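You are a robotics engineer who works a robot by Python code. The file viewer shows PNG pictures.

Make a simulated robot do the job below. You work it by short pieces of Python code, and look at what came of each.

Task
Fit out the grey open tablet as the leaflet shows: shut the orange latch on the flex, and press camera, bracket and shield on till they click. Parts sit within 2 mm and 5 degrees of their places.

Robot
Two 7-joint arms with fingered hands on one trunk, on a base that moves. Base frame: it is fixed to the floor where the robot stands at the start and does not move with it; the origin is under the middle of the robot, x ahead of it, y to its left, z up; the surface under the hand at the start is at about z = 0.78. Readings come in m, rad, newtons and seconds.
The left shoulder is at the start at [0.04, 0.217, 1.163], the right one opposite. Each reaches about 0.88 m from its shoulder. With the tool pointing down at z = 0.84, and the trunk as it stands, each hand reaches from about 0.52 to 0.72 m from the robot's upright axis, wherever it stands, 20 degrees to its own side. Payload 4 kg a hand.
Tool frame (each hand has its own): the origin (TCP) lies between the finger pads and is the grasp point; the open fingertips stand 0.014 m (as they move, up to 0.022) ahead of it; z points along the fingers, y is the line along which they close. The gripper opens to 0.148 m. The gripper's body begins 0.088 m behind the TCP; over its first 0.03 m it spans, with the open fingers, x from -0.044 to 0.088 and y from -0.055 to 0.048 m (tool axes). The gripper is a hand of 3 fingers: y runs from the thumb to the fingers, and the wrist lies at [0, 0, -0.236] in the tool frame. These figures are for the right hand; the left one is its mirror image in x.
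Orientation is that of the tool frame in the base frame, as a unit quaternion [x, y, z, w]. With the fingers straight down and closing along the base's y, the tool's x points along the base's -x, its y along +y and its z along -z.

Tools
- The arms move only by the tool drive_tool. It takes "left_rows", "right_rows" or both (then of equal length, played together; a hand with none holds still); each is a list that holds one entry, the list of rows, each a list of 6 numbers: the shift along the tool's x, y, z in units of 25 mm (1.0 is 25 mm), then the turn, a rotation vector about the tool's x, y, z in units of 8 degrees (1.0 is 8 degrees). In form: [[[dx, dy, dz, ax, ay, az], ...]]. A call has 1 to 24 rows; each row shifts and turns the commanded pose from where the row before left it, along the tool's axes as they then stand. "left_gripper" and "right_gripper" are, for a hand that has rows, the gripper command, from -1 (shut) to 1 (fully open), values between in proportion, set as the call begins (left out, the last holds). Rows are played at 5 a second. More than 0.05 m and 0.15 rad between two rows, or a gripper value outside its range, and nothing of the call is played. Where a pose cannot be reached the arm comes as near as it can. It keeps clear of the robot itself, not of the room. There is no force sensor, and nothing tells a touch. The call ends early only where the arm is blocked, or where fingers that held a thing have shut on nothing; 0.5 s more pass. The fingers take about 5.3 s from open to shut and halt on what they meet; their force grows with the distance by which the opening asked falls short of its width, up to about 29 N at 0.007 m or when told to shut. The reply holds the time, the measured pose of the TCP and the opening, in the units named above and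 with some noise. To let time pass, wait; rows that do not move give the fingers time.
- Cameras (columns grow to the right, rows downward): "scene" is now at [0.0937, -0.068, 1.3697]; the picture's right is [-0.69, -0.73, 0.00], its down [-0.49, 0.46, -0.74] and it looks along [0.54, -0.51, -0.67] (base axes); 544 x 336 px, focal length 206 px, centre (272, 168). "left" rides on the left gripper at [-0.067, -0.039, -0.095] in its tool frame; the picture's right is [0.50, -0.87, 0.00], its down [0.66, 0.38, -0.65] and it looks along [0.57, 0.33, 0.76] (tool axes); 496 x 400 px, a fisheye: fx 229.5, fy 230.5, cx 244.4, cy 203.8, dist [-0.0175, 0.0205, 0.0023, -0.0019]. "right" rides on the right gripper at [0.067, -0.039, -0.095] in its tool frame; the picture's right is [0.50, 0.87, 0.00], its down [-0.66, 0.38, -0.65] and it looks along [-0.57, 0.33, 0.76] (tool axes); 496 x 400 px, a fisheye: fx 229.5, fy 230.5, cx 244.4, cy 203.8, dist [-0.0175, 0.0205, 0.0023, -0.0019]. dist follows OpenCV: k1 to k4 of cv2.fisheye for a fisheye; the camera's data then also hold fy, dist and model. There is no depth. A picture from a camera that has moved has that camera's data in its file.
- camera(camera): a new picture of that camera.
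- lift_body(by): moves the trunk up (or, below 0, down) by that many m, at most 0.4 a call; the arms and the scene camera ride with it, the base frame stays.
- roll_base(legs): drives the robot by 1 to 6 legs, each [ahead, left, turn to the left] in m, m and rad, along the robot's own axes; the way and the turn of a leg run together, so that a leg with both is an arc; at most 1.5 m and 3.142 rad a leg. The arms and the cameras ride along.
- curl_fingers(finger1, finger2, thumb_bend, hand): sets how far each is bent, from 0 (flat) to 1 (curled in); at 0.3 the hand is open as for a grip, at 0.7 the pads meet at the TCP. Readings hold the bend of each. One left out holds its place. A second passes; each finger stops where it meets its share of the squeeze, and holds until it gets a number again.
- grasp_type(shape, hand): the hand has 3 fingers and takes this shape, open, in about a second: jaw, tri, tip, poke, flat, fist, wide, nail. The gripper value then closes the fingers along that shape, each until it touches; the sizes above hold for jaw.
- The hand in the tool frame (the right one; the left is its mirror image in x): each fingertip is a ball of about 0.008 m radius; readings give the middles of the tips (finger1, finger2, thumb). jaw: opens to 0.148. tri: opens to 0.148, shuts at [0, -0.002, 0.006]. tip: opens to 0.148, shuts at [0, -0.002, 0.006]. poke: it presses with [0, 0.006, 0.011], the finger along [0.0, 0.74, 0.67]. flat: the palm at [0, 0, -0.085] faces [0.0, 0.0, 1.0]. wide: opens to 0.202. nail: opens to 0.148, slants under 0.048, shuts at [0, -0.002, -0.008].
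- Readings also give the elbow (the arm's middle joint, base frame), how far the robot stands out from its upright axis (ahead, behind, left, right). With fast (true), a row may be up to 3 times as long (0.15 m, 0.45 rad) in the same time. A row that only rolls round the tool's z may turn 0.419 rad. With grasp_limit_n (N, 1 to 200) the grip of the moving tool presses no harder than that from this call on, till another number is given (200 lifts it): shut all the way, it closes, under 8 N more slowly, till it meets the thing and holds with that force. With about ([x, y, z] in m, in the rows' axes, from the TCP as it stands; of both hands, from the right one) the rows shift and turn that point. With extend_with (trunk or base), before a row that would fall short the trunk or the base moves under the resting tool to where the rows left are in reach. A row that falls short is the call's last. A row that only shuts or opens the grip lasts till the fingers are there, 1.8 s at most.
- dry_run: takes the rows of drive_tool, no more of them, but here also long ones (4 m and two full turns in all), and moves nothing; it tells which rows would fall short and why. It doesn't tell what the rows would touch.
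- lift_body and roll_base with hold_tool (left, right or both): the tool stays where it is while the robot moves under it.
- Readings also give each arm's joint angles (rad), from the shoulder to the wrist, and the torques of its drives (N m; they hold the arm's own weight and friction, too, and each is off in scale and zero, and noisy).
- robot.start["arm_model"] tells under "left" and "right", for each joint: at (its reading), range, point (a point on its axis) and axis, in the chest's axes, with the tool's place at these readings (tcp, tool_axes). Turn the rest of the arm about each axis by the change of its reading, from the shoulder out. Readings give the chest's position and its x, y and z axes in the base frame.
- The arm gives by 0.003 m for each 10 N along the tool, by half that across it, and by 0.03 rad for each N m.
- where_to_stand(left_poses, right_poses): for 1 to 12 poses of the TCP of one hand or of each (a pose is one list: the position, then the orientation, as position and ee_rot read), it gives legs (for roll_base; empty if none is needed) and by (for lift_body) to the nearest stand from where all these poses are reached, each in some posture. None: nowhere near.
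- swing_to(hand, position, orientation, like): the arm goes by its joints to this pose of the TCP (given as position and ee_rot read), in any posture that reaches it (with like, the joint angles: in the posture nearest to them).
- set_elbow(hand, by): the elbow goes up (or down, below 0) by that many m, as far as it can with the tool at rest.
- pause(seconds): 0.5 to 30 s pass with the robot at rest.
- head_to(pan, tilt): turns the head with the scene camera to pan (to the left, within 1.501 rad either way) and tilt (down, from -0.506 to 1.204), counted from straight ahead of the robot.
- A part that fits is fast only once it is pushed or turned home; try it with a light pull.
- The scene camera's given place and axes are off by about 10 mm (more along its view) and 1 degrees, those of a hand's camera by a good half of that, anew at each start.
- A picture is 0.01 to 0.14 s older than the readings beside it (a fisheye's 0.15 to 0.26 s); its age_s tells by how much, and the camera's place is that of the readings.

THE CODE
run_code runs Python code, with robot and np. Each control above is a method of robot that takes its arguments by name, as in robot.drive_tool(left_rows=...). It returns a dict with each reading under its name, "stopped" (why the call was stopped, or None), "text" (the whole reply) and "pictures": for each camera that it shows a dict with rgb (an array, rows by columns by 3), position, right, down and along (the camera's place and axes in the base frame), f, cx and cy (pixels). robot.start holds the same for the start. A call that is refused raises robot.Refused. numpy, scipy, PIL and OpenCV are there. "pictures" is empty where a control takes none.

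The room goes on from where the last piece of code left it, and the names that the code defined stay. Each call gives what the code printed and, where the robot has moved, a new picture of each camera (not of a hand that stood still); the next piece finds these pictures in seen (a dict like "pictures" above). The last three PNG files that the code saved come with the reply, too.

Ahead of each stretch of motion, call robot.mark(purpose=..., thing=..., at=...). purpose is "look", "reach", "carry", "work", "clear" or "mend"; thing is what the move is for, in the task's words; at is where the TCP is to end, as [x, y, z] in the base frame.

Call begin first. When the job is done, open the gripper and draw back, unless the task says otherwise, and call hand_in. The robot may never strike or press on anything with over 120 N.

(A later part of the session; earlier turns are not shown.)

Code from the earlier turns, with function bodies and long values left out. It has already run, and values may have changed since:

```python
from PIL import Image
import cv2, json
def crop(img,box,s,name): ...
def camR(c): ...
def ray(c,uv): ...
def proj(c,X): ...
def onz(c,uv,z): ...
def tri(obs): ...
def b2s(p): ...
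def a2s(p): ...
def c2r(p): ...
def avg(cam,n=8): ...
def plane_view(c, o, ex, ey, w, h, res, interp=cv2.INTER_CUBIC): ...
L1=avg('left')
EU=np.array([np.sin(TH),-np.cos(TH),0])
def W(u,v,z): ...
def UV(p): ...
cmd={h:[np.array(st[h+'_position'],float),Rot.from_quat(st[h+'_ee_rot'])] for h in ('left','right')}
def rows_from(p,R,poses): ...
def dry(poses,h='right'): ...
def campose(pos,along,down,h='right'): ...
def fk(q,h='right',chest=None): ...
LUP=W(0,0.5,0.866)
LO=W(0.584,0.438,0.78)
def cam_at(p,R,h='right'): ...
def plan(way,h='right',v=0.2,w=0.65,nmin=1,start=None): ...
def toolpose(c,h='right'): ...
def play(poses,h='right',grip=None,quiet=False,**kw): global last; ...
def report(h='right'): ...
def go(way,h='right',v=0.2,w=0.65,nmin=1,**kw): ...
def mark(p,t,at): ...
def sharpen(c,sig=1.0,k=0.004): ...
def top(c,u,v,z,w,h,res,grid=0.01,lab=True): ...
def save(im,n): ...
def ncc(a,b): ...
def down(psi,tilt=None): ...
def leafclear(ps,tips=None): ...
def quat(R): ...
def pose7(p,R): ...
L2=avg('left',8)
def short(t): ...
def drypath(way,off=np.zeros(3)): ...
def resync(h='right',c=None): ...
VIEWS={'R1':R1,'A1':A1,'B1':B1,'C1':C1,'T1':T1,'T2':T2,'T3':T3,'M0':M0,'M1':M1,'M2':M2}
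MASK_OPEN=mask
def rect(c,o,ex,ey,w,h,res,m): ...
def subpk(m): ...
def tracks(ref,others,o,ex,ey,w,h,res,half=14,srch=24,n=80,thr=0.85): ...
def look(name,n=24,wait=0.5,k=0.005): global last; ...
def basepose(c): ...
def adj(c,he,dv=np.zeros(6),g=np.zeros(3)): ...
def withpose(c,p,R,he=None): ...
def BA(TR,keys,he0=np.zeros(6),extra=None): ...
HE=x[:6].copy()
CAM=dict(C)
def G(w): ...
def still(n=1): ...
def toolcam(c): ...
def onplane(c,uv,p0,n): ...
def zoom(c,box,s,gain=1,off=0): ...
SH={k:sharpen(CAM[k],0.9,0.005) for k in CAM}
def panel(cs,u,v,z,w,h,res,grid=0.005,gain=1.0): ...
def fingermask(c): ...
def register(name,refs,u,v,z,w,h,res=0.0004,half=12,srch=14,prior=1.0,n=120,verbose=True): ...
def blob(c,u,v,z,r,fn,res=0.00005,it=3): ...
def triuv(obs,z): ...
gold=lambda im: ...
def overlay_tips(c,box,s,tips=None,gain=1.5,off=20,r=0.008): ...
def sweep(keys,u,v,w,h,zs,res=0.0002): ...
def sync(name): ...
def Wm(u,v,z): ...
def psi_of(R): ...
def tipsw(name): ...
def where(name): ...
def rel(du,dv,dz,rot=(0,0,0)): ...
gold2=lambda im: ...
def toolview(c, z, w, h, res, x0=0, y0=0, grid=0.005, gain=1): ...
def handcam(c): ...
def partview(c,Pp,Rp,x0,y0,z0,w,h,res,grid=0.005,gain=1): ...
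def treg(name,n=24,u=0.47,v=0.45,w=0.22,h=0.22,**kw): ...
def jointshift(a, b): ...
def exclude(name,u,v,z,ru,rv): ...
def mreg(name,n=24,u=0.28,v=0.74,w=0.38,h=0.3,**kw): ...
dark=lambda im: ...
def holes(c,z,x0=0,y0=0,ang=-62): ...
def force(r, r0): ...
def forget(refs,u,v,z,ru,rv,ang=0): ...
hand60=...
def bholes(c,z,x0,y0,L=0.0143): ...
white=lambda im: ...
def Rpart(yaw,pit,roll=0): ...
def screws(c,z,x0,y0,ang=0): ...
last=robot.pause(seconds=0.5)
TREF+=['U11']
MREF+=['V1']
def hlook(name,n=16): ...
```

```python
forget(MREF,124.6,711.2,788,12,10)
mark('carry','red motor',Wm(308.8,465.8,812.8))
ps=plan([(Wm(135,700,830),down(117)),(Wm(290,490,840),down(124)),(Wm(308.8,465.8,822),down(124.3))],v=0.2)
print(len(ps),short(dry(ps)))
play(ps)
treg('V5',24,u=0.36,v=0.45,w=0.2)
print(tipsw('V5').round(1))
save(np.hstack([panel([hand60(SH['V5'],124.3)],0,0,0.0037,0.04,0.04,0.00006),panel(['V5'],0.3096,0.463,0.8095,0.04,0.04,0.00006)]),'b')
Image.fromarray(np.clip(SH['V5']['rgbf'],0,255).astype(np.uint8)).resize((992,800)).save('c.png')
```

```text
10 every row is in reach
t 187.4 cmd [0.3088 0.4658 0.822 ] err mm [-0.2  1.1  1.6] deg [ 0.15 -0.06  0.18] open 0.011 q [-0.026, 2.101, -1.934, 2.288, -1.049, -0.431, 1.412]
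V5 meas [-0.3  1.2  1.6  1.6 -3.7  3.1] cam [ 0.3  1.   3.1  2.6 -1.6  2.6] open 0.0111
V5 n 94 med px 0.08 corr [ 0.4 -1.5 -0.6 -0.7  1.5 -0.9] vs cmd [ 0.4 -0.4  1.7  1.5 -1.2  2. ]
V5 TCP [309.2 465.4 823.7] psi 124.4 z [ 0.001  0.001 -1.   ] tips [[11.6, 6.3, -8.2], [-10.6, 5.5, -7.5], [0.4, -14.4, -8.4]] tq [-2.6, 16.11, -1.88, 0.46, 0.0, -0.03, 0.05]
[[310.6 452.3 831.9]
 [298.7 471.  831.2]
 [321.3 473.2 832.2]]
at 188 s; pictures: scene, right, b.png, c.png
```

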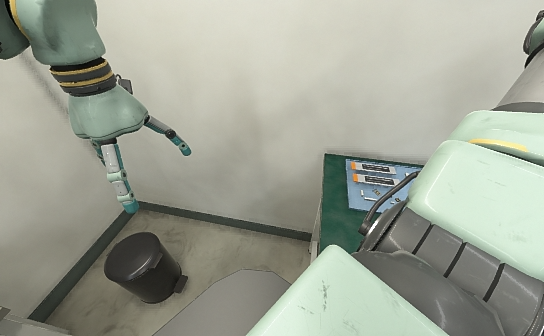

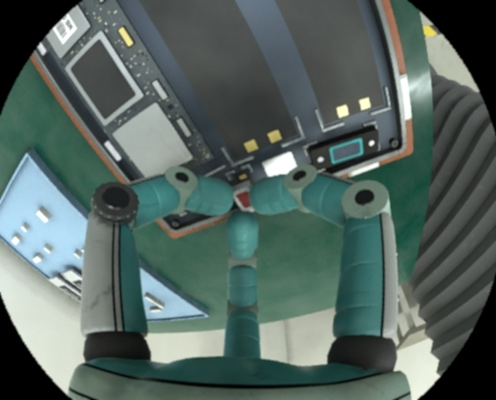

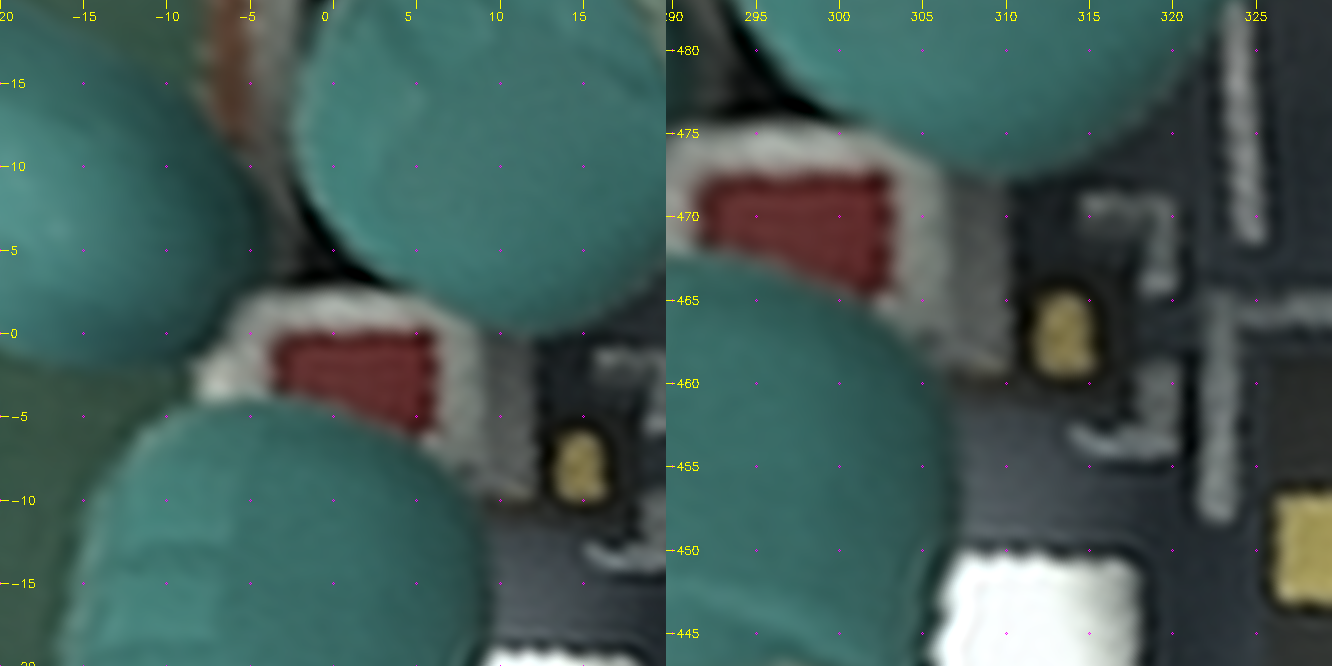

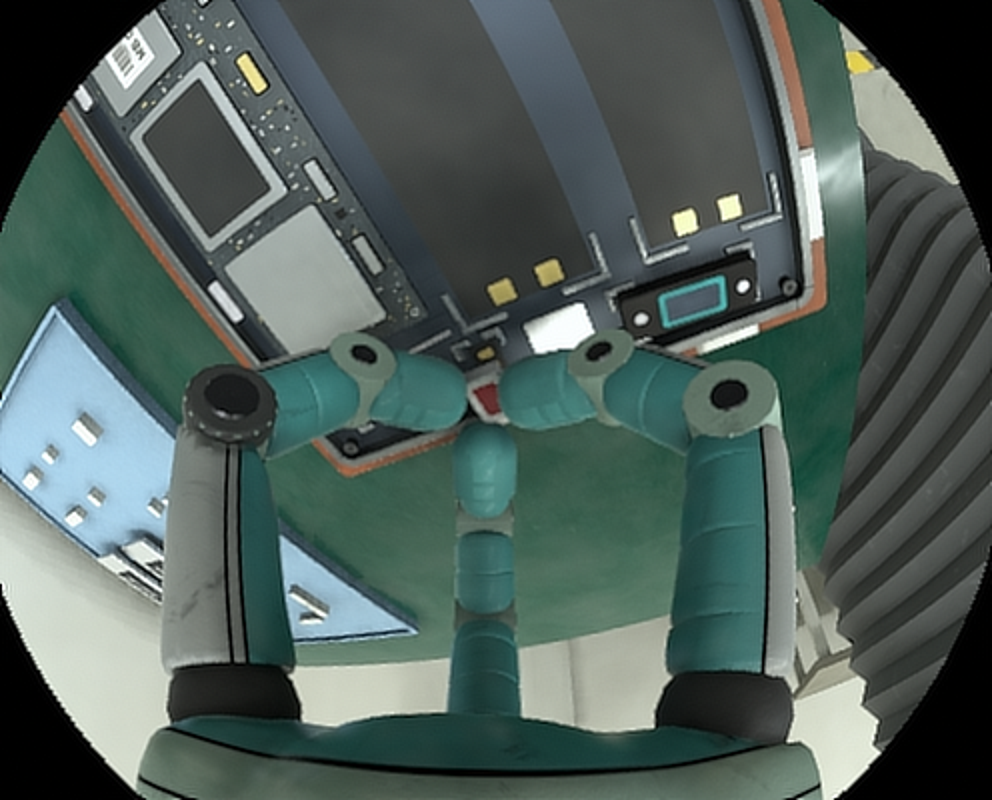

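```python
for k in ['U10','U11','V5']:
    print(k,(UV(CAM[k]['position'])*1000).round(1))
fn=lambda im:im.min(-1)-0.5*(im.min(-1).max()+np.percentile(im.min(-1),20))
for j in (-1,1):
    ob=[(k,blob(SH[k],0.3074+j*0.0007,0.4019+j*0.016,0.812,0.003,fn,it=4)) for k in ['U11','V5']]
    print(ob,triuv(ob,0.812))
# gold pads as floor reference
for (u,v) in [(0.3295,0.449),(0.3295,0.436),(0.3295,0.396),(0.3295,0.383)]:
    ob=[(k,blob(SH[k],u,v,0.8075,0.005,gold,it=4)) for k in ['U11','V5','T1']]
    print(triuv(ob,0.8075))
save(panel(['U11','V5','T1'],0.3074,0.402,0.812,0.04,0.06,0.00008,gain=1.6),'a')
save(panel([hand60(SH['V5'],124.3),hand60(SH['V4'],124.3)],0.002,-0.003,0.0037,0.024,0.02,0.00003,0.002,gain=1.4),'b')
```

```text
U10 [304.  333.5 909.5]
U11 [307.9 391.6 930.9]
V5 [379.4 428.6 921.3]
[('U11', (np.float64(0.3067113820067481), np.float64(0.3857250807968776))), ('V5', (np.float64(0.3056039895115561), np.float64(0.38498215394363944)))] (array([306.76, 385.75, 813.76]), [array([-0.1, -0.1]), array([-0.1,  0.1])])
[('U11', (np.float64(0.30813048515132), np.float64(0.41811968328271654))), ('V5', (np.float64(0.30710095791028025), np.float64(0.4174556353336753)))] (array([308.16, 417.69, 813.66]), [array([-0.1, -0.1]), array([-0.1,  0.1])])
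(array([328.52, 450.48, 807.19]), [array([-0. , -0.1]), array([-0.,  0.]), array([-0. ,  0.1])])
(array([328.49, 436.46, 807.37]), [array([ 0. , -0.1]), array([ 0.1, -0.1]), array([-0. ,  0.1])])
(array([328.15, 396.6 , 807.16]), [array([-0.1, -0.1]), array([0.1, 0.3]), array([-0.1, -0. ])])
(array([328.05, 382.57, 807.35]), [array([ 0. , -0.2]), array([-0.1, -0.1]), array([0.1, 0.1])])
at 188 s; pictures: a.png, b.png
```

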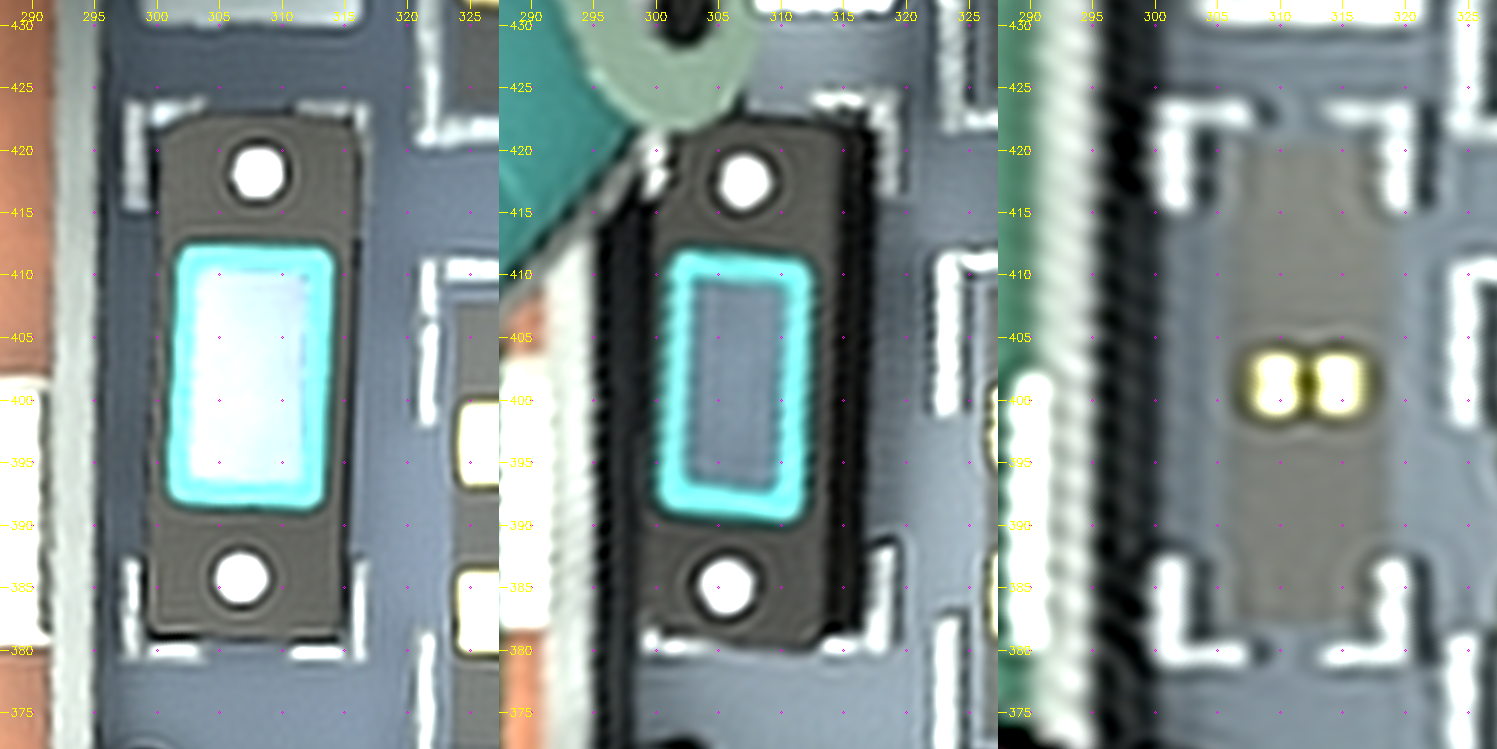

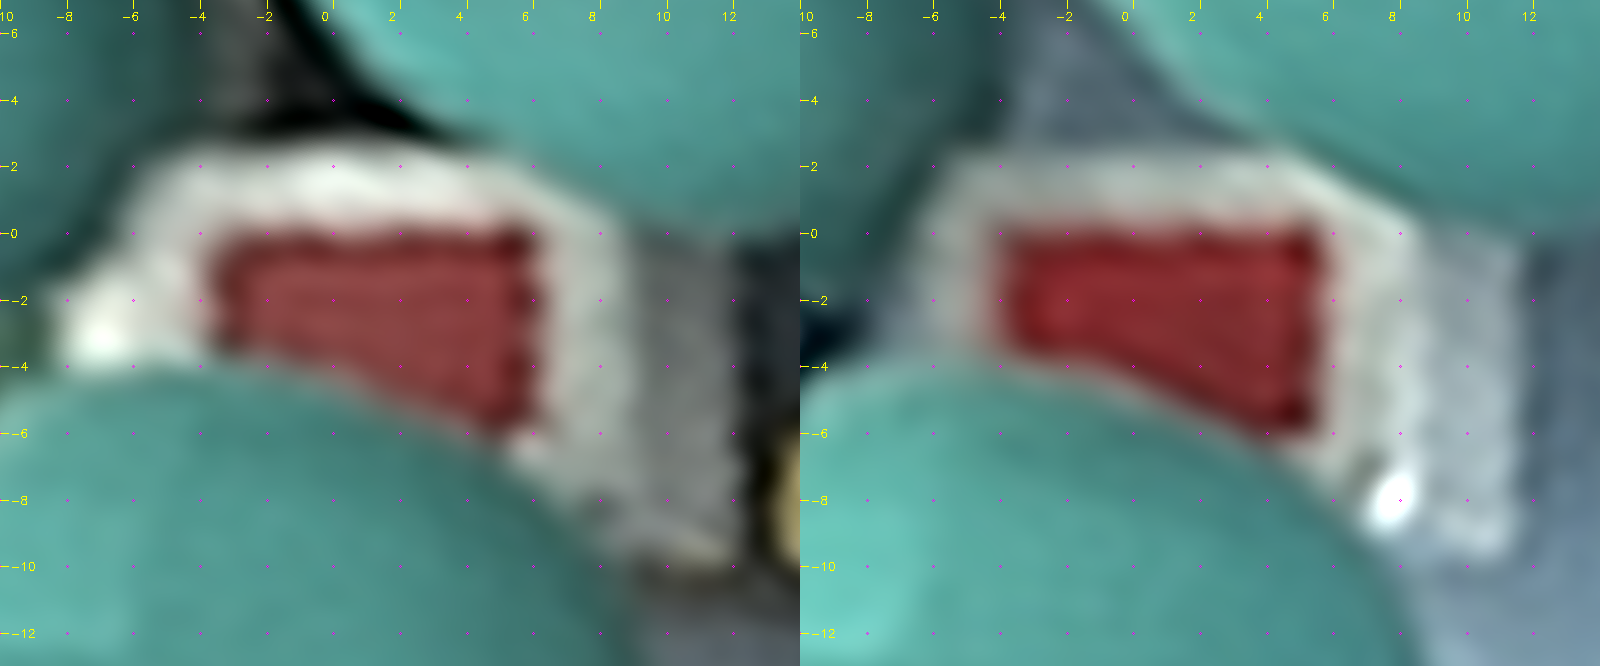

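```python
sync('V5')
go([(Wm(308.35,465.85,813.0),down(124.3))],v=0.03,nmin=2)
treg('V6',24,u=0.36,v=0.45,w=0.2)
print(tipsw('V6').round(1))
z=UV(CAM['V6']['tp'])[2]
save(np.hstack([panel([hand60(SH['V6'],124.3)],0.002,-0.003,0.0037,0.024,0.02,0.00003,0.002,gain=1.4),panel(['V6'],0.3116,0.463,z+0.0037,0.024,0.02,0.00003,0.002,gain=1.4)]),'b')
```

```text
t 189.3 cmd [0.3083 0.4658 0.813 ] err mm [-0.6 -0.4 -0.9] deg [ 0.15 -0.06  0.18] open 0.0114 q [-0.045, 2.063, -1.915, 2.276, -0.99, -0.452, 1.379]
V6 meas [-0.6 -0.4 -0.9  2.6 -1.   3.1] cam [-0.8 -0.4 -1.1  3.1 -0.3  2.2] open 0.0115
V6 n 70 med px 0.1 corr [ 0.5  0.6  0.1 -0.4  0.  -1. ] vs cmd [-0.2  0.1 -0.9  2.4 -0.6  1.7]
V6 TCP [308.2 466.  812.1] psi 124.4 z [ 0.001  0.002 -1.   ] tips [[11.6, 6.3, -8.2], [-12.4, 5.0, -8.0], [0.4, -14.4, -8.4]] tq [-1.27, 15.96, -1.84, 0.96, -0.13, -0.11, 0.02]
[[309.5 452.8 820.2]
 [297.  473.4 820.1]
 [320.3 473.8 820.5]]
at 190 s; pictures: scene, right, b.png
```

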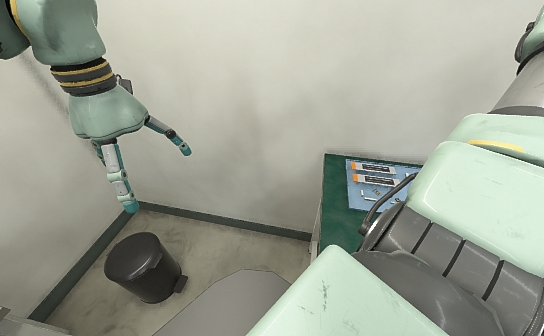

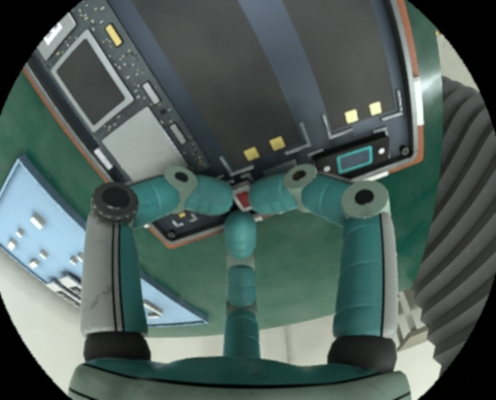

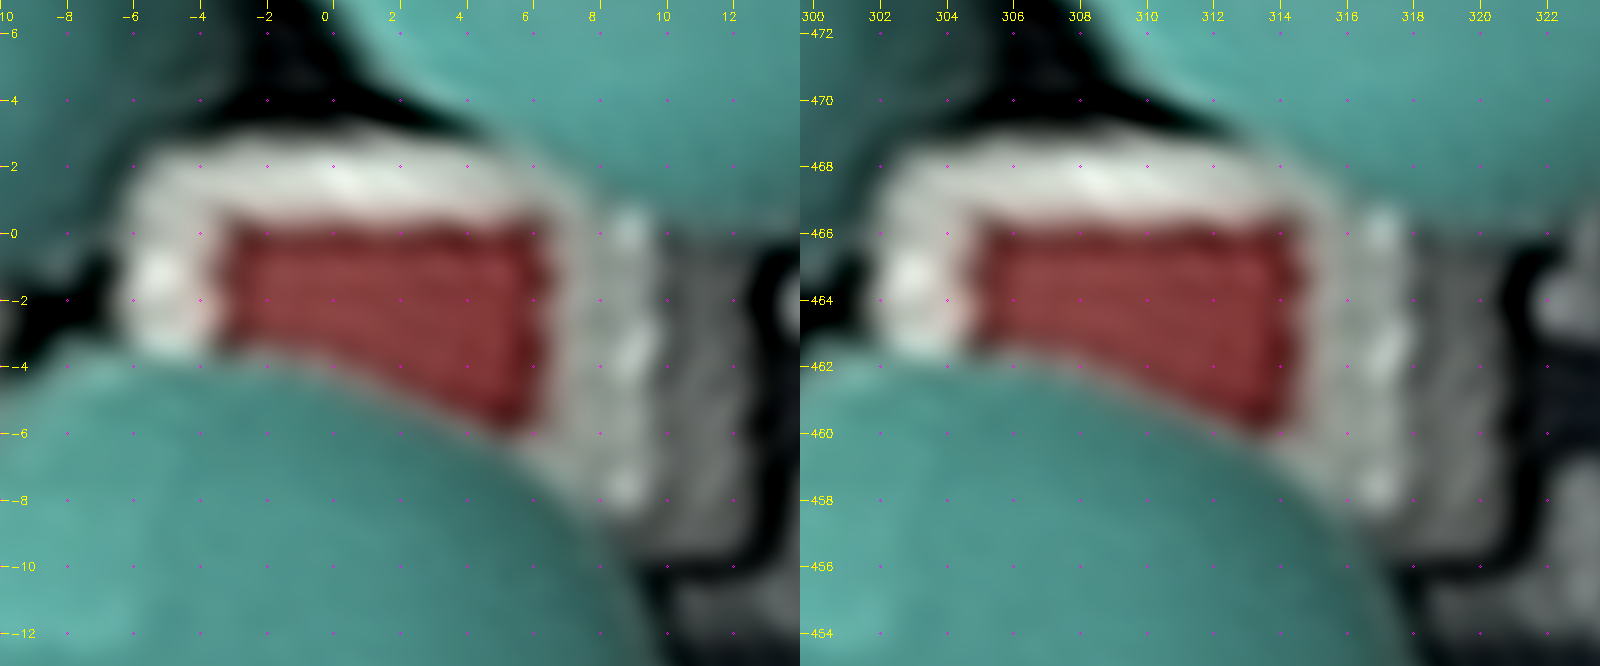

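```python
mark('clear','red motor',Wm(308.4,465.8,824))
play(still(1),grip=G(0.017))
go([rel(0,0,11)],v=0.06,nmin=2)
treg('V7',24,u=0.36,v=0.45,w=0.2)
save(np.hstack([panel(['V7'],0.3096,0.463,0.8115,0.04,0.04,0.00006,gain=1.4),panel(['V7'],0.3096,0.463,0.8097,0.04,0.04,0.00006,gain=1.4)]),'b')
```

```text
t 191.0 cmd [0.3083 0.4658 0.813 ] err mm [-1.2  1.6 -3. ] deg [ 0.09 -0.21  0.18] open 0.0164 q [-0.045, 2.061, -1.915, 2.274, -0.988, -0.454, 1.377]
t 191.9 cmd [0.3083 0.4658 0.824 ] err mm [-0.7  0.1 -0.3] deg [-0.06 -0.15 -0.29] open 0.0168 q [-0.023, 2.101, -1.929, 2.288, -1.037, -0.424, 1.405]
V7 meas [-0.7  0.5 -0.5 -1.  -2.6 -5.1] cam [ 0.2  1.9 -1.1  4.3  0.4 -6.2] open 0.0168
V7 n 87 med px 0.1 corr [ 0.2 -0.9 -0.5 -0.7  0.8 -0.3] vs cmd [-0.1  0.3 -1.3  0.9 -0.4 -6. ]
V7 TCP [308.2 466.2 822.7] psi 124.0 z [ 0.     0.001 -1.   ] tips [[14.1, 7.4, -7.7], [-14.4, 8.0, -8.1], [-0.7, -17.1, -7.7]] tq [-2.41, 16.14, -2.6, 1.06, -0.07, -0.08, -0.02]
at 192 s; pictures: scene, right, b.png
```

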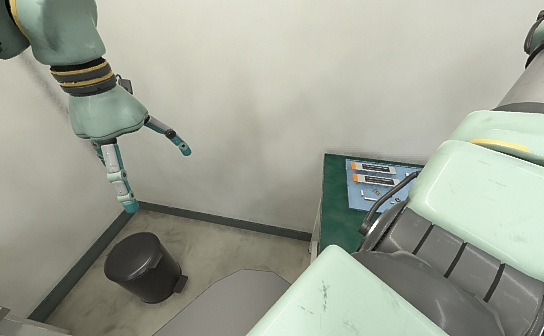

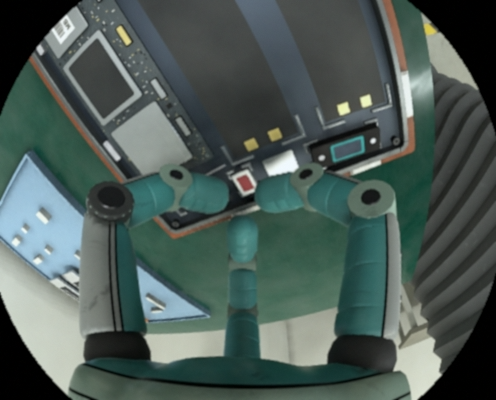

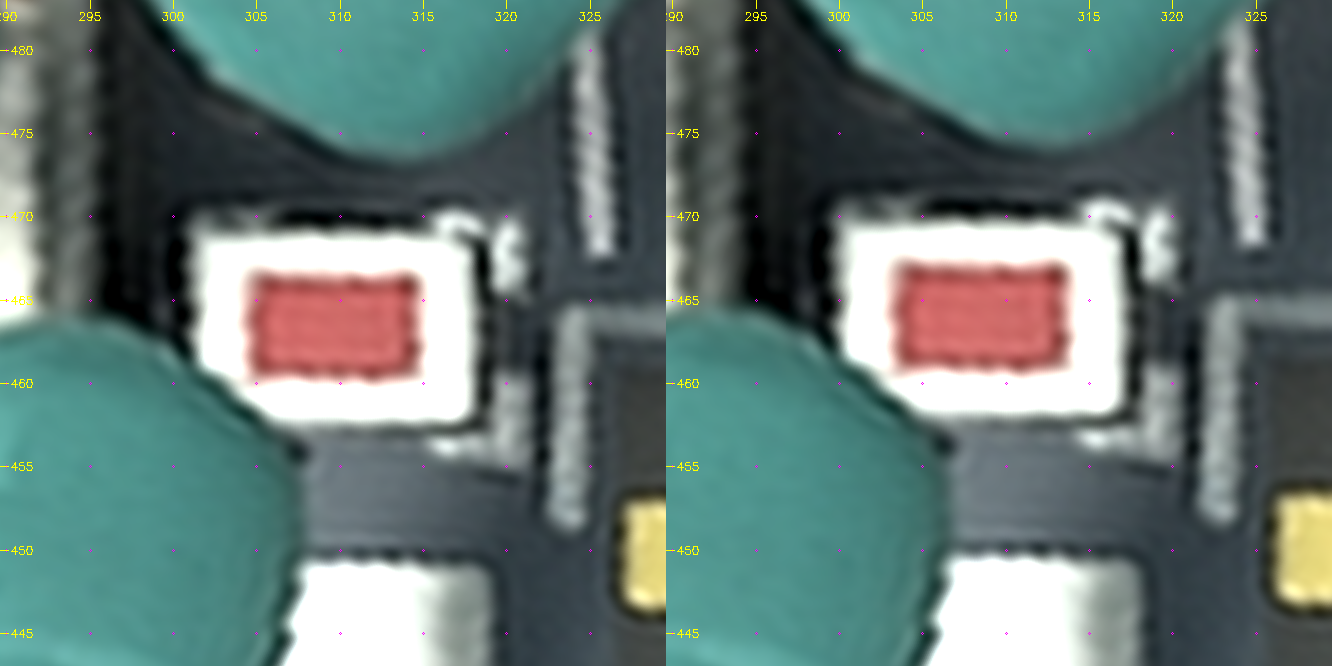

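```python
def fitplane(keys,u,v,z,w,h,yaw=0,x0=(0,0,0),fn=None,res=0.0001):
    def ims(x):
        Rp=Rpart(yaw,x[1],x[2]); o=[]
        for k in keys:
            im=partview(CAM[k] if isinstance(k,str) else k,Wm(u,v,z+x[0]),Rp,0,0,0,w,h,res,0).astype(np.float32)
            im=fn(im) if fn else im.mean(-1)
            o.append((im-im.mean())/im.std())
        return o
    def f(x):
        o=ims(x); return np.mean([((a-b)**2).mean() for i,a in enumerate(o) for b in o[i+1:]])
    from scipy.optimize import minimize
    s=minimize(f,x0,method='Nelder-Mead',options=dict(initial_simplex=np.array(x0)+np.vstack([np.zeros(3),np.diag([0.7,3,3])]),xatol=0.02,fatol=1e-5))
    print('z %.2f pitch %.1f roll %.1f cost %.3f'%(z+s.x[0],s.x[1],s.x[2],s.fun)); return s.x
cyan=lambda im:np.clip((im[...,1]-im[...,0])/(im.mean(-1)+20),0,None)
x=fitplane(['U11','V5','V7'],307.45,401.7,813.7,0.016,0.026,-2.5,fn=cyan)
Rp=Rpart(-2.5,x[1],x[2])
save(np.hstack([partview(SH[k],Wm(307.45,401.7,813.7+x[0]),Rp,0,0,0,0.03,0.056,0.00007,0.005,2.2) for k in ['U11','V5','V7']]),'a')
# ribs
for (u,v) in [(0.316,0.4195),(0.316,0.3835),(0.298,0.3835),(0.298,0.4195)]:
    print(sweep(['T1','U8','R1'],u,v,0.012,0.012,np.arange(0.807,0.813,0.0002)))
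save(panel(['T1','U8','U11','V7'],0.3074,0.402,0.8097,0.03,0.056,0.00008,gain=1.6),'b')
```

```text
z 813.86 pitch 0.4 roll -5.7 cost 0.096
(np.float64(0.8076), np.float64(0.3))
(np.float64(0.8094), np.float64(0.801))
(np.float64(0.8128), np.float64(0.301))
(np.float64(0.8128), np.float64(0.329))
at 192 s; pictures: a.png, b.png
```

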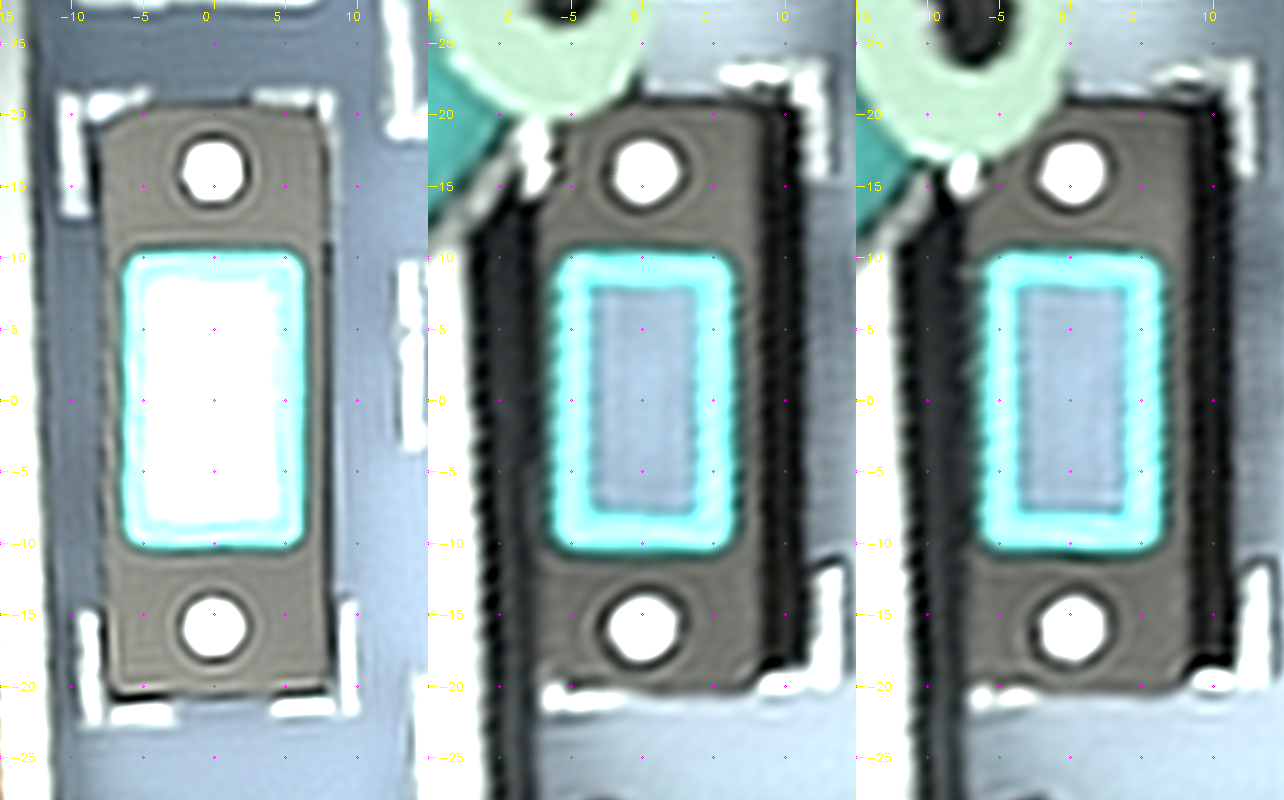

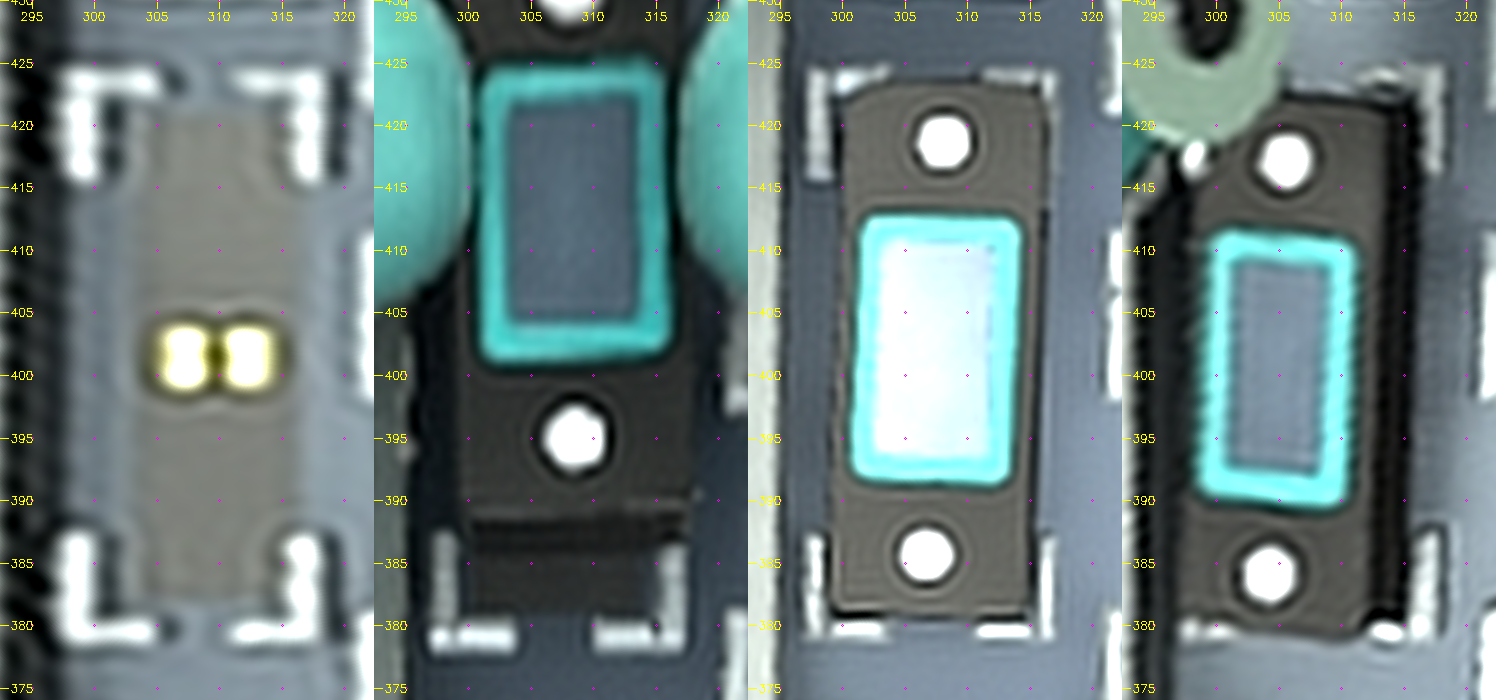

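```python
sync('V7')
off=tipsw('V7')[0]-UV(CAM['V7']['tp'])*1000; print(off)
mark('mend','left speaker',Wm(320.6-off[0],415-off[1],811))
go([(Wm(324.5-off[0],417-off[1],820),down(124)),(Wm(325-off[0],415-off[1],811.5),down(124))],v=0.06)
treg('V8',24,u=0.38,v=0.44,w=0.2)
print(tipsw('V8').round(1))
save(panel(['V8'],0.315,0.41,0.8138,0.06,0.07,0.0001,gain=1.6),'b')
```

```text
[  1.7347 -15.8358   7.6862]
t 193.7 cmd [0.3233 0.4308 0.8115] err mm [-0.7  0.7 -0.3] deg [-0.1  -0.05  0.01] open 0.0168 q [0.01, 2.019, -2.086, 2.3, -0.984, -0.583, 1.36]
V8 meas [-0.9  0.6 -0.1 -1.  -2.6  0.1] cam [-1.1  2.  -0.5  1.6 -1.  -1.8] open 0.0168
V8 n 60 med px 0.08 corr [ 0.9 -1.1  0.4 -0.9  1.2 -0.6] vs cmd [-0.1  0.2  0.  -0.6 -0.6 -1.4]
V8 TCP [323.2 431.  811.5] psi 123.9 z [ 0.001 -0.001 -1.   ] tips [[14.1, 7.4, -7.7], [-14.4, 8.0, -8.1], [-0.7, -17.1, -7.7]] tq [-3.0, 16.92, -2.7, 1.14, -0.1, 0.01, 0.02]
[[324.9 415.2 819.3]
 [308.5 438.5 819.6]
 [337.  441.2 819.2]]
at 194 s; pictures: scene, right, b.png
```

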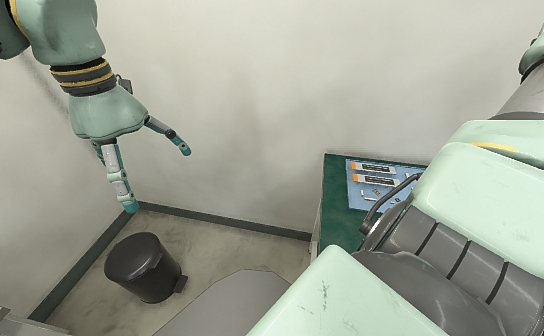

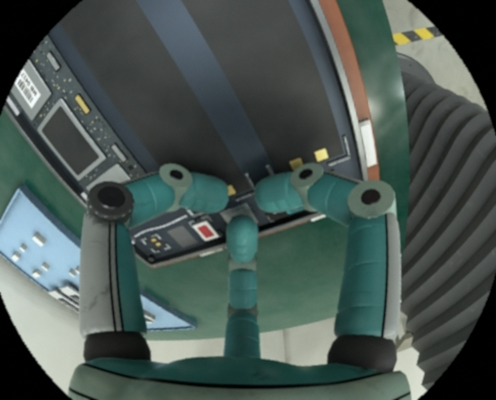

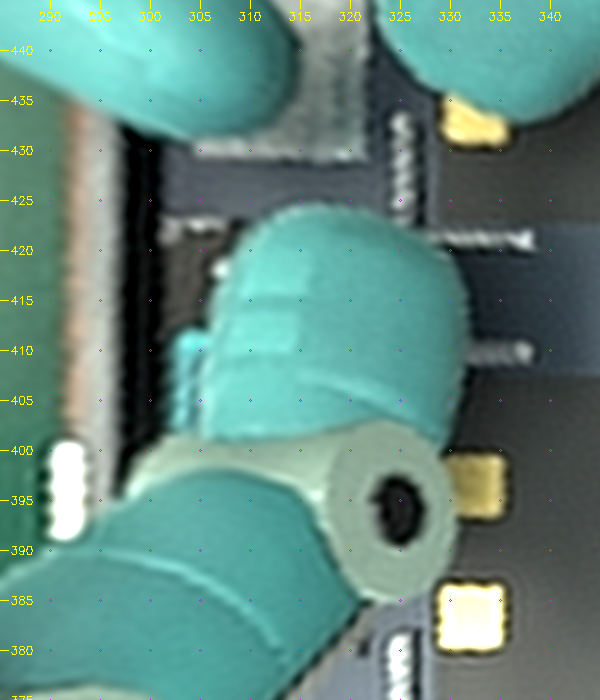

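```python
sync('V8')
go([rel(-4.9,0,-0.5)],v=0.012,nmin=2)
r1=last; print(np.array(last['right_fingertips'])*1000)
mark('clear','left speaker',Wm(321,455,835))
go([rel(2,2,8),rel(2,26,24)],v=0.1,nmin=2)
treg('V9',24,u=0.38,v=0.44,w=0.2)
x=fitplane(['U11','V9'],307.45,401.7,813.7,0.016,0.026,-2.5,fn=cyan)
for z in (0.812,0.8125,0.8138): screws(SH['V9'],z,0.3072,0.4017)
save(panel(['V7','V9'],0.3074,0.402,0.8123,0.04,0.06,0.00008,gain=1.8),'b')
```

```text
t 195.0 cmd [0.3183 0.431  0.811 ] err mm [-0.2  0.6 -0.2] deg [-0.02 -0.12  0.09] open 0.0168 q [-0.002, 2.019, -2.068, 2.313, -0.955, -0.585, 1.337]
[[ 14.1   7.4  -7.7]
 [-14.4   8.   -8.1]
 [ -0.7 -17.1  -7.7]]
t 196.0 cmd [0.3203 0.457  0.835 ] err mm [-0.4  1.4 -0.9] deg [-0.02 -0.12  0.09] open 0.0175 q [0.019, 2.131, -2.007, 2.285, -1.155, -0.422, 1.478]
V9 meas [-0.4  1.1 -1.  -0.4 -2.1  1.5] cam [-0.4  0.9 -0.8  0.9  0.7  1.3] open 0.0175
V9 n 104 med px 0.08 corr [ 0.6 -0.7  0.3  0.3  0.4 -1.4] vs cmd [ 0.2  0.3 -0.6  0.6 -0.3 -0. ]
V9 TCP [320.5 457.4 834.5] psi 123.9 z [ 0.001 -0.    -1.   ] tips [[14.2, 7.8, -9.2], [-14.4, 8.0, -8.1], [-0.7, -17.1, -7.7]] tq [-1.96, 16.13, -2.14, 0.65, -0.17, -0.08, 0.06]
z 812.99 pitch 1.0 roll 2.5 cost 0.312
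screws [[306.66, 385.66], [309.04, 416.22]] centre [307.85 400.94] len 30.65 yaw -4.5
screws [[307.01, 385.8], [309.21, 415.89]] centre [308.11 400.85] len 30.17 yaw -4.2
screws [[307.92, 386.18], [309.18, 415.01]] centre [308.55 400.59] len 28.86 yaw -2.5
at 196 s; pictures: scene, right, b.png
```

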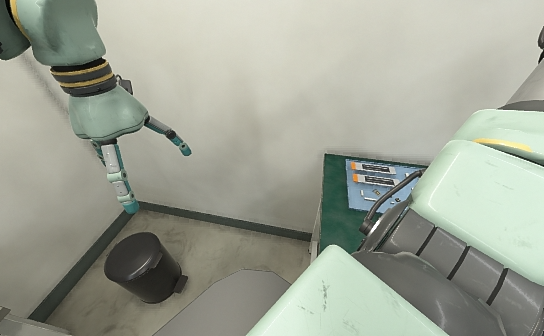

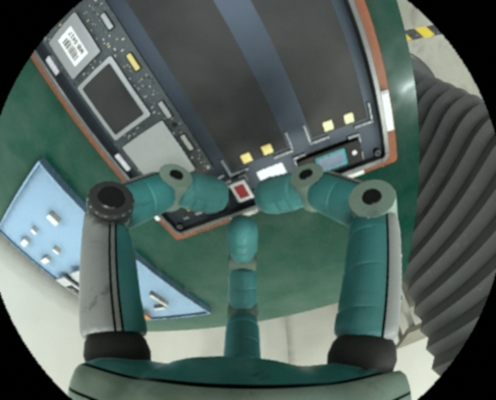

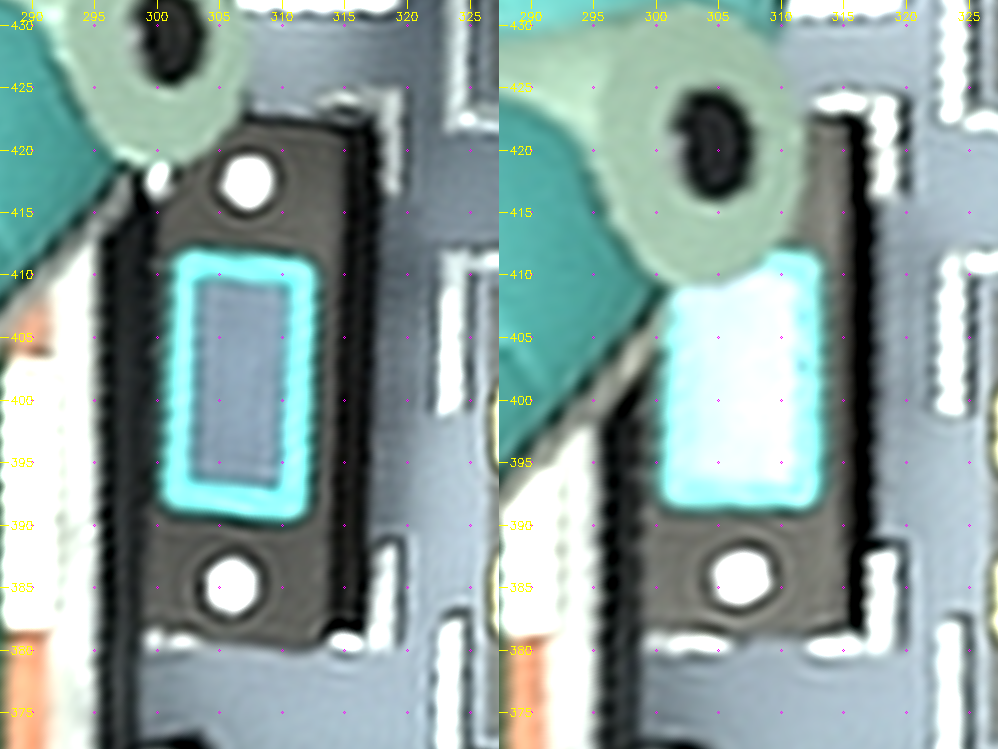

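```python
def bestviews(u,v,z,n=8):
    X=Wm(u,v,z); o=[]
    for k in CAM:
        c=CAM[k]; q=proj(c,X)[0]; m=VIEWS[k].get('mask',MASK_OPEN) if k in VIEWS else MASK_OPEN
        if 10<q[0]<486 and 10<q[1]<390 and m[int(q[1]),int(q[0])]: o.append((round(np.linalg.norm(X-c['position'])*1000),k,(UV(c['position']-X)*1000).round().tolist()))
    return sorted(o)[:n]
for a in bestviews(261,694,788,14): print(a)
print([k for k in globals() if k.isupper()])
```

```text
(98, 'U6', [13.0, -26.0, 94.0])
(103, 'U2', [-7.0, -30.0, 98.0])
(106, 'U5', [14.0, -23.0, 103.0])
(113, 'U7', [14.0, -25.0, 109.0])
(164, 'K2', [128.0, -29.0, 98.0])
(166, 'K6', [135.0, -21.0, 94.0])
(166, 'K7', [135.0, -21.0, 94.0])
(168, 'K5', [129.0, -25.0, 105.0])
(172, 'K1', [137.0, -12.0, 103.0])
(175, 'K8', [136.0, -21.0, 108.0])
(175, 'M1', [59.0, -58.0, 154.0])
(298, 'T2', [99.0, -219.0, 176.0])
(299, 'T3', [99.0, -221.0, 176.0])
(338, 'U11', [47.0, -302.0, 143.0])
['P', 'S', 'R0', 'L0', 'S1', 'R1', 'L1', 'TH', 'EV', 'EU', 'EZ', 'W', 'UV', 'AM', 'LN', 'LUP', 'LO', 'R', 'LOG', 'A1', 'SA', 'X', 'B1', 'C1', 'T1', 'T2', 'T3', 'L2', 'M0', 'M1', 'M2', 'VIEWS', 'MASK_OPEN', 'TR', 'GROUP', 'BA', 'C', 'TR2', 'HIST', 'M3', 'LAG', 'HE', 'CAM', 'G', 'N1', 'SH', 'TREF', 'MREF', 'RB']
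at 196 s; pictures: none, as the robot has not moved
```

```python
save(panel(['U6','U2','U5','K2'],0.261,0.6943,0.7875,0.024,0.024,0.00006,0.005,gain=2.2),'a')
for nm,c in [('L1',L1),('L2',L2)]:
    print(nm,type(c),c.keys() if isinstance(c,dict) else None)
im=plane_view(L2,LO+0.22*EU+0.156*LUP,EU,-LUP,0.44,0.312,0.0003,cv2.INTER_LANCZOS4)
save(im,'b')
save(panel(['T2','T3','V8'],0.312,0.507,0.8095,0.03,0.03,0.00006,0.005,gain=1.6),'c')
```

```text
L1 <class 'dict'> dict_keys(['position', 'right', 'down', 'along', 'f', 'cx', 'cy', 'fy', 'dist', 'model', 'age_s', 'rgb', 'rgbf', 'all', 'last'])
L2 <class 'dict'> dict_keys(['position', 'right', 'down', 'along', 'f', 'cx', 'cy', 'fy', 'dist', 'model', 'age_s', 'rgb', 'rgbf', 'all', 'last'])
at 196 s; pictures: a.png, b.png, c.png
```

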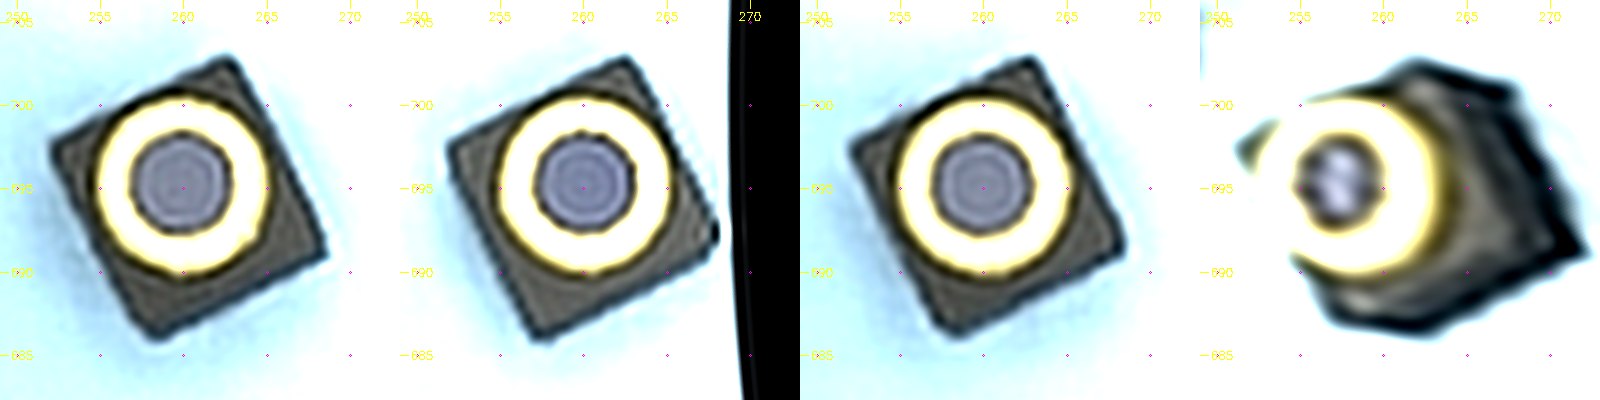

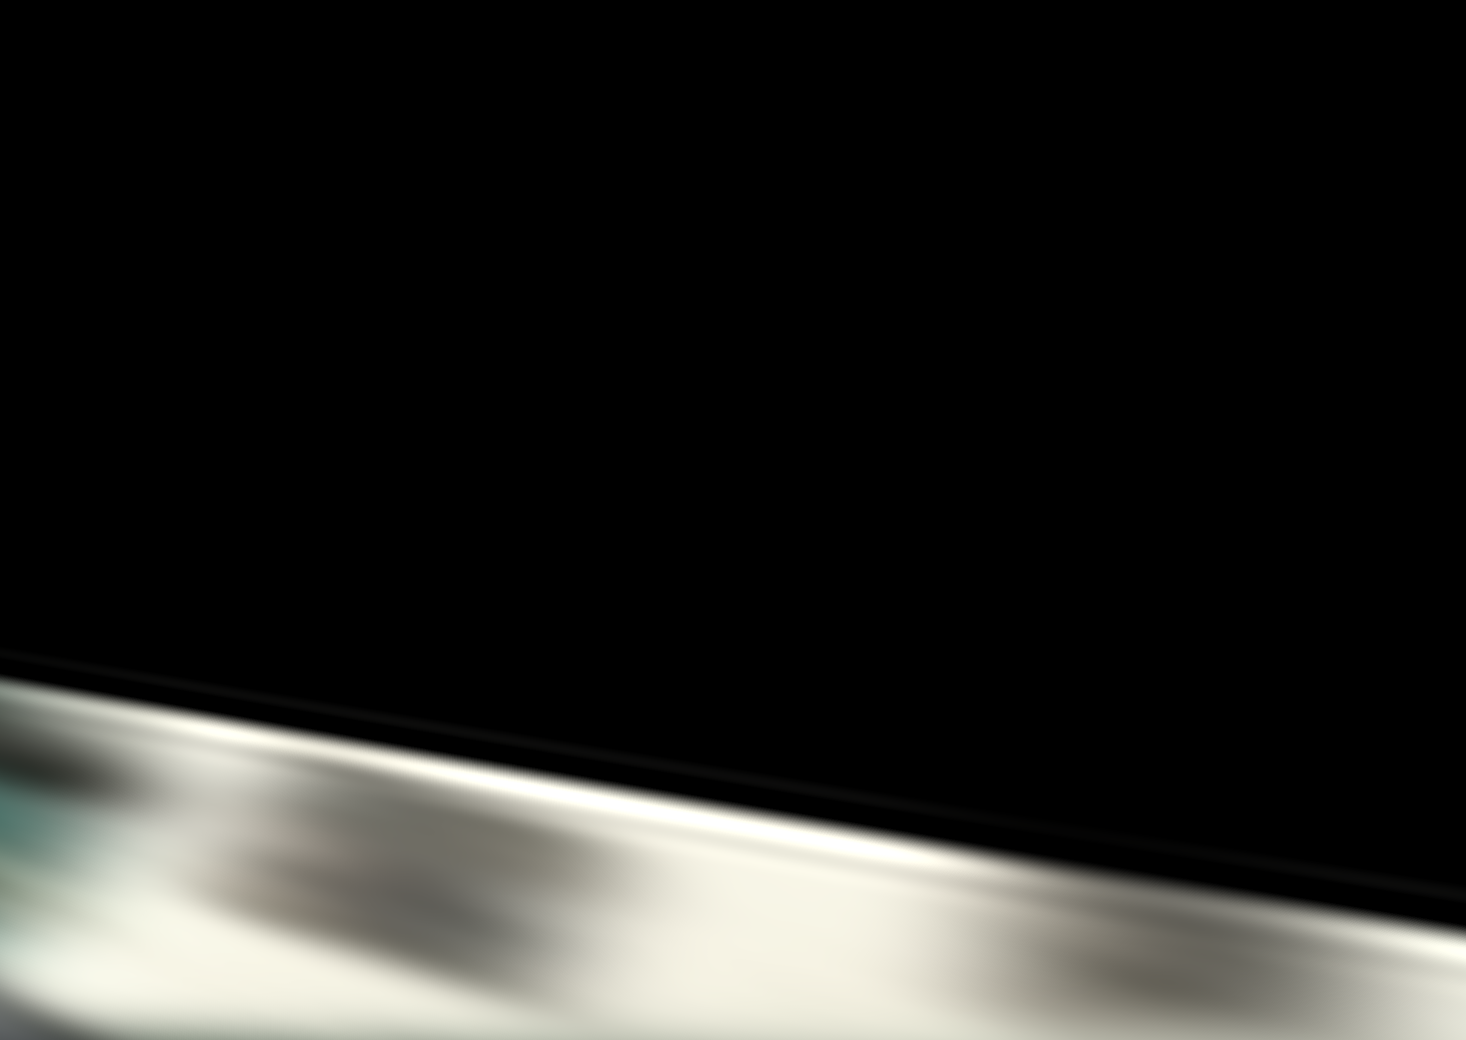

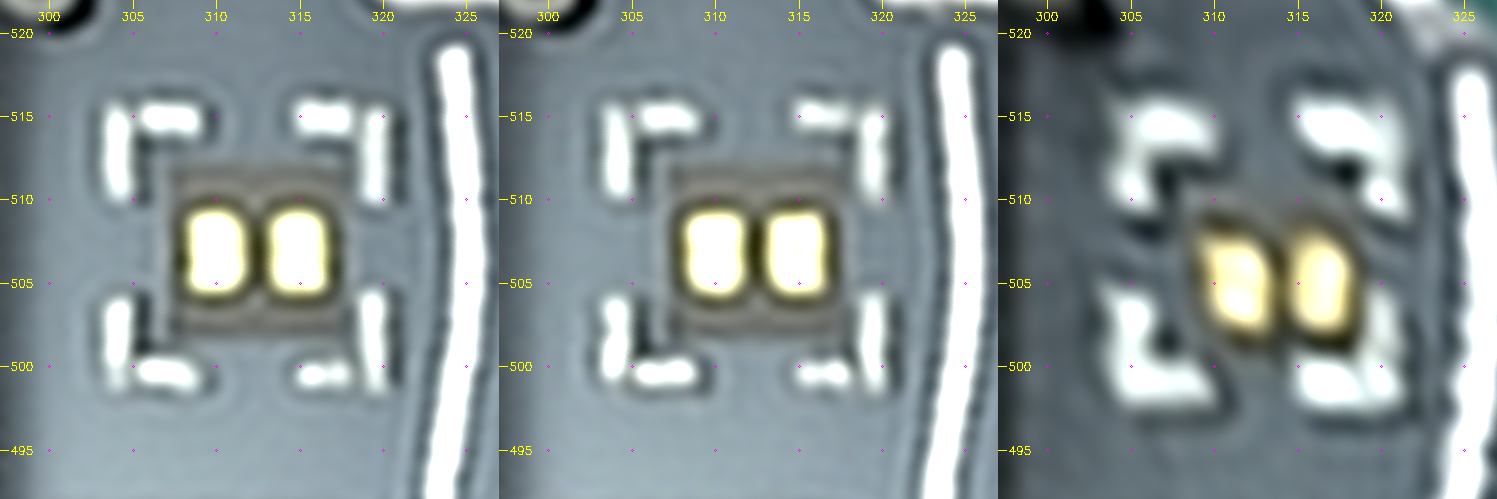

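```python
lens=lambda im:(im[...,2]-im[...,0])-0.5*np.percentile(im[...,2]-im[...,0],5)
ob=[(k,blob(SH[k],0.2602,0.6946,0.790,0.004,lens,it=5)) for k in ['U6','U2','U5','K2','K6','M1']]
print(triuv(ob,0.790))
pads=[]
for du in (-0.0025,0.0025):
    ob=[(k,blob(SH[k],0.3117+du,0.5072,0.8075,0.0029,gold,it=5)) for k in ['T2','T3','V8']]
    print(triuv(ob,0.8075))
for a in bestviews(312,507,808,8): print(a)
save(np.vstack([panel(['U6','U2','M1','K2'],0.261,0.6943,z,0.024,0.024,0.00006,0.005,gain=1.3) for z in (0.7883,0.79)]),'a')
save(panel(['T2'],0.312,0.507,0.8128,0.07,0.07,0.0001,0.005,gain=1.3),'c')
save(panel(['M1'],0.261,0.6943,0.7907,0.11,0.08,0.00012,0.005,gain=1.0),'b')
```

```text
(array([260.14, 694.7 , 789.72]), [array([-0.1,  0.2]), array([-0.1, -0.4]), array([-0. ,  0.2]), array([ 0.1, -0. ]), array([-0.2, -0. ]), array([-0. , -0.1])])
(array([309.43, 507.47, 807.18]), [array([-0.1,  0.2]), array([-0.1,  0.2]), array([0.3, 0.2])])
(array([314.29, 507.37, 807.26]), [array([-0. ,  0.1]), array([-0.1,  0.2]), array([0.3, 0.2])])
(157, 'M0', [-20.0, 14.0, 155.0])
(167, 'T2', [48.0, -32.0, 156.0])
(167, 'T3', [48.0, -34.0, 156.0])
(220, 'Q11', [167.0, -102.0, 101.0])
(220, 'Q12', [168.0, -102.0, 99.0])
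(220, 'Q13', [168.0, -102.0, 99.0])
(221, 'Q14', [168.0, -103.0, 101.0])
(221, 'Q15', [168.0, -102.0, 100.0])
at 196 s; pictures: a.png, c.png, b.png
```

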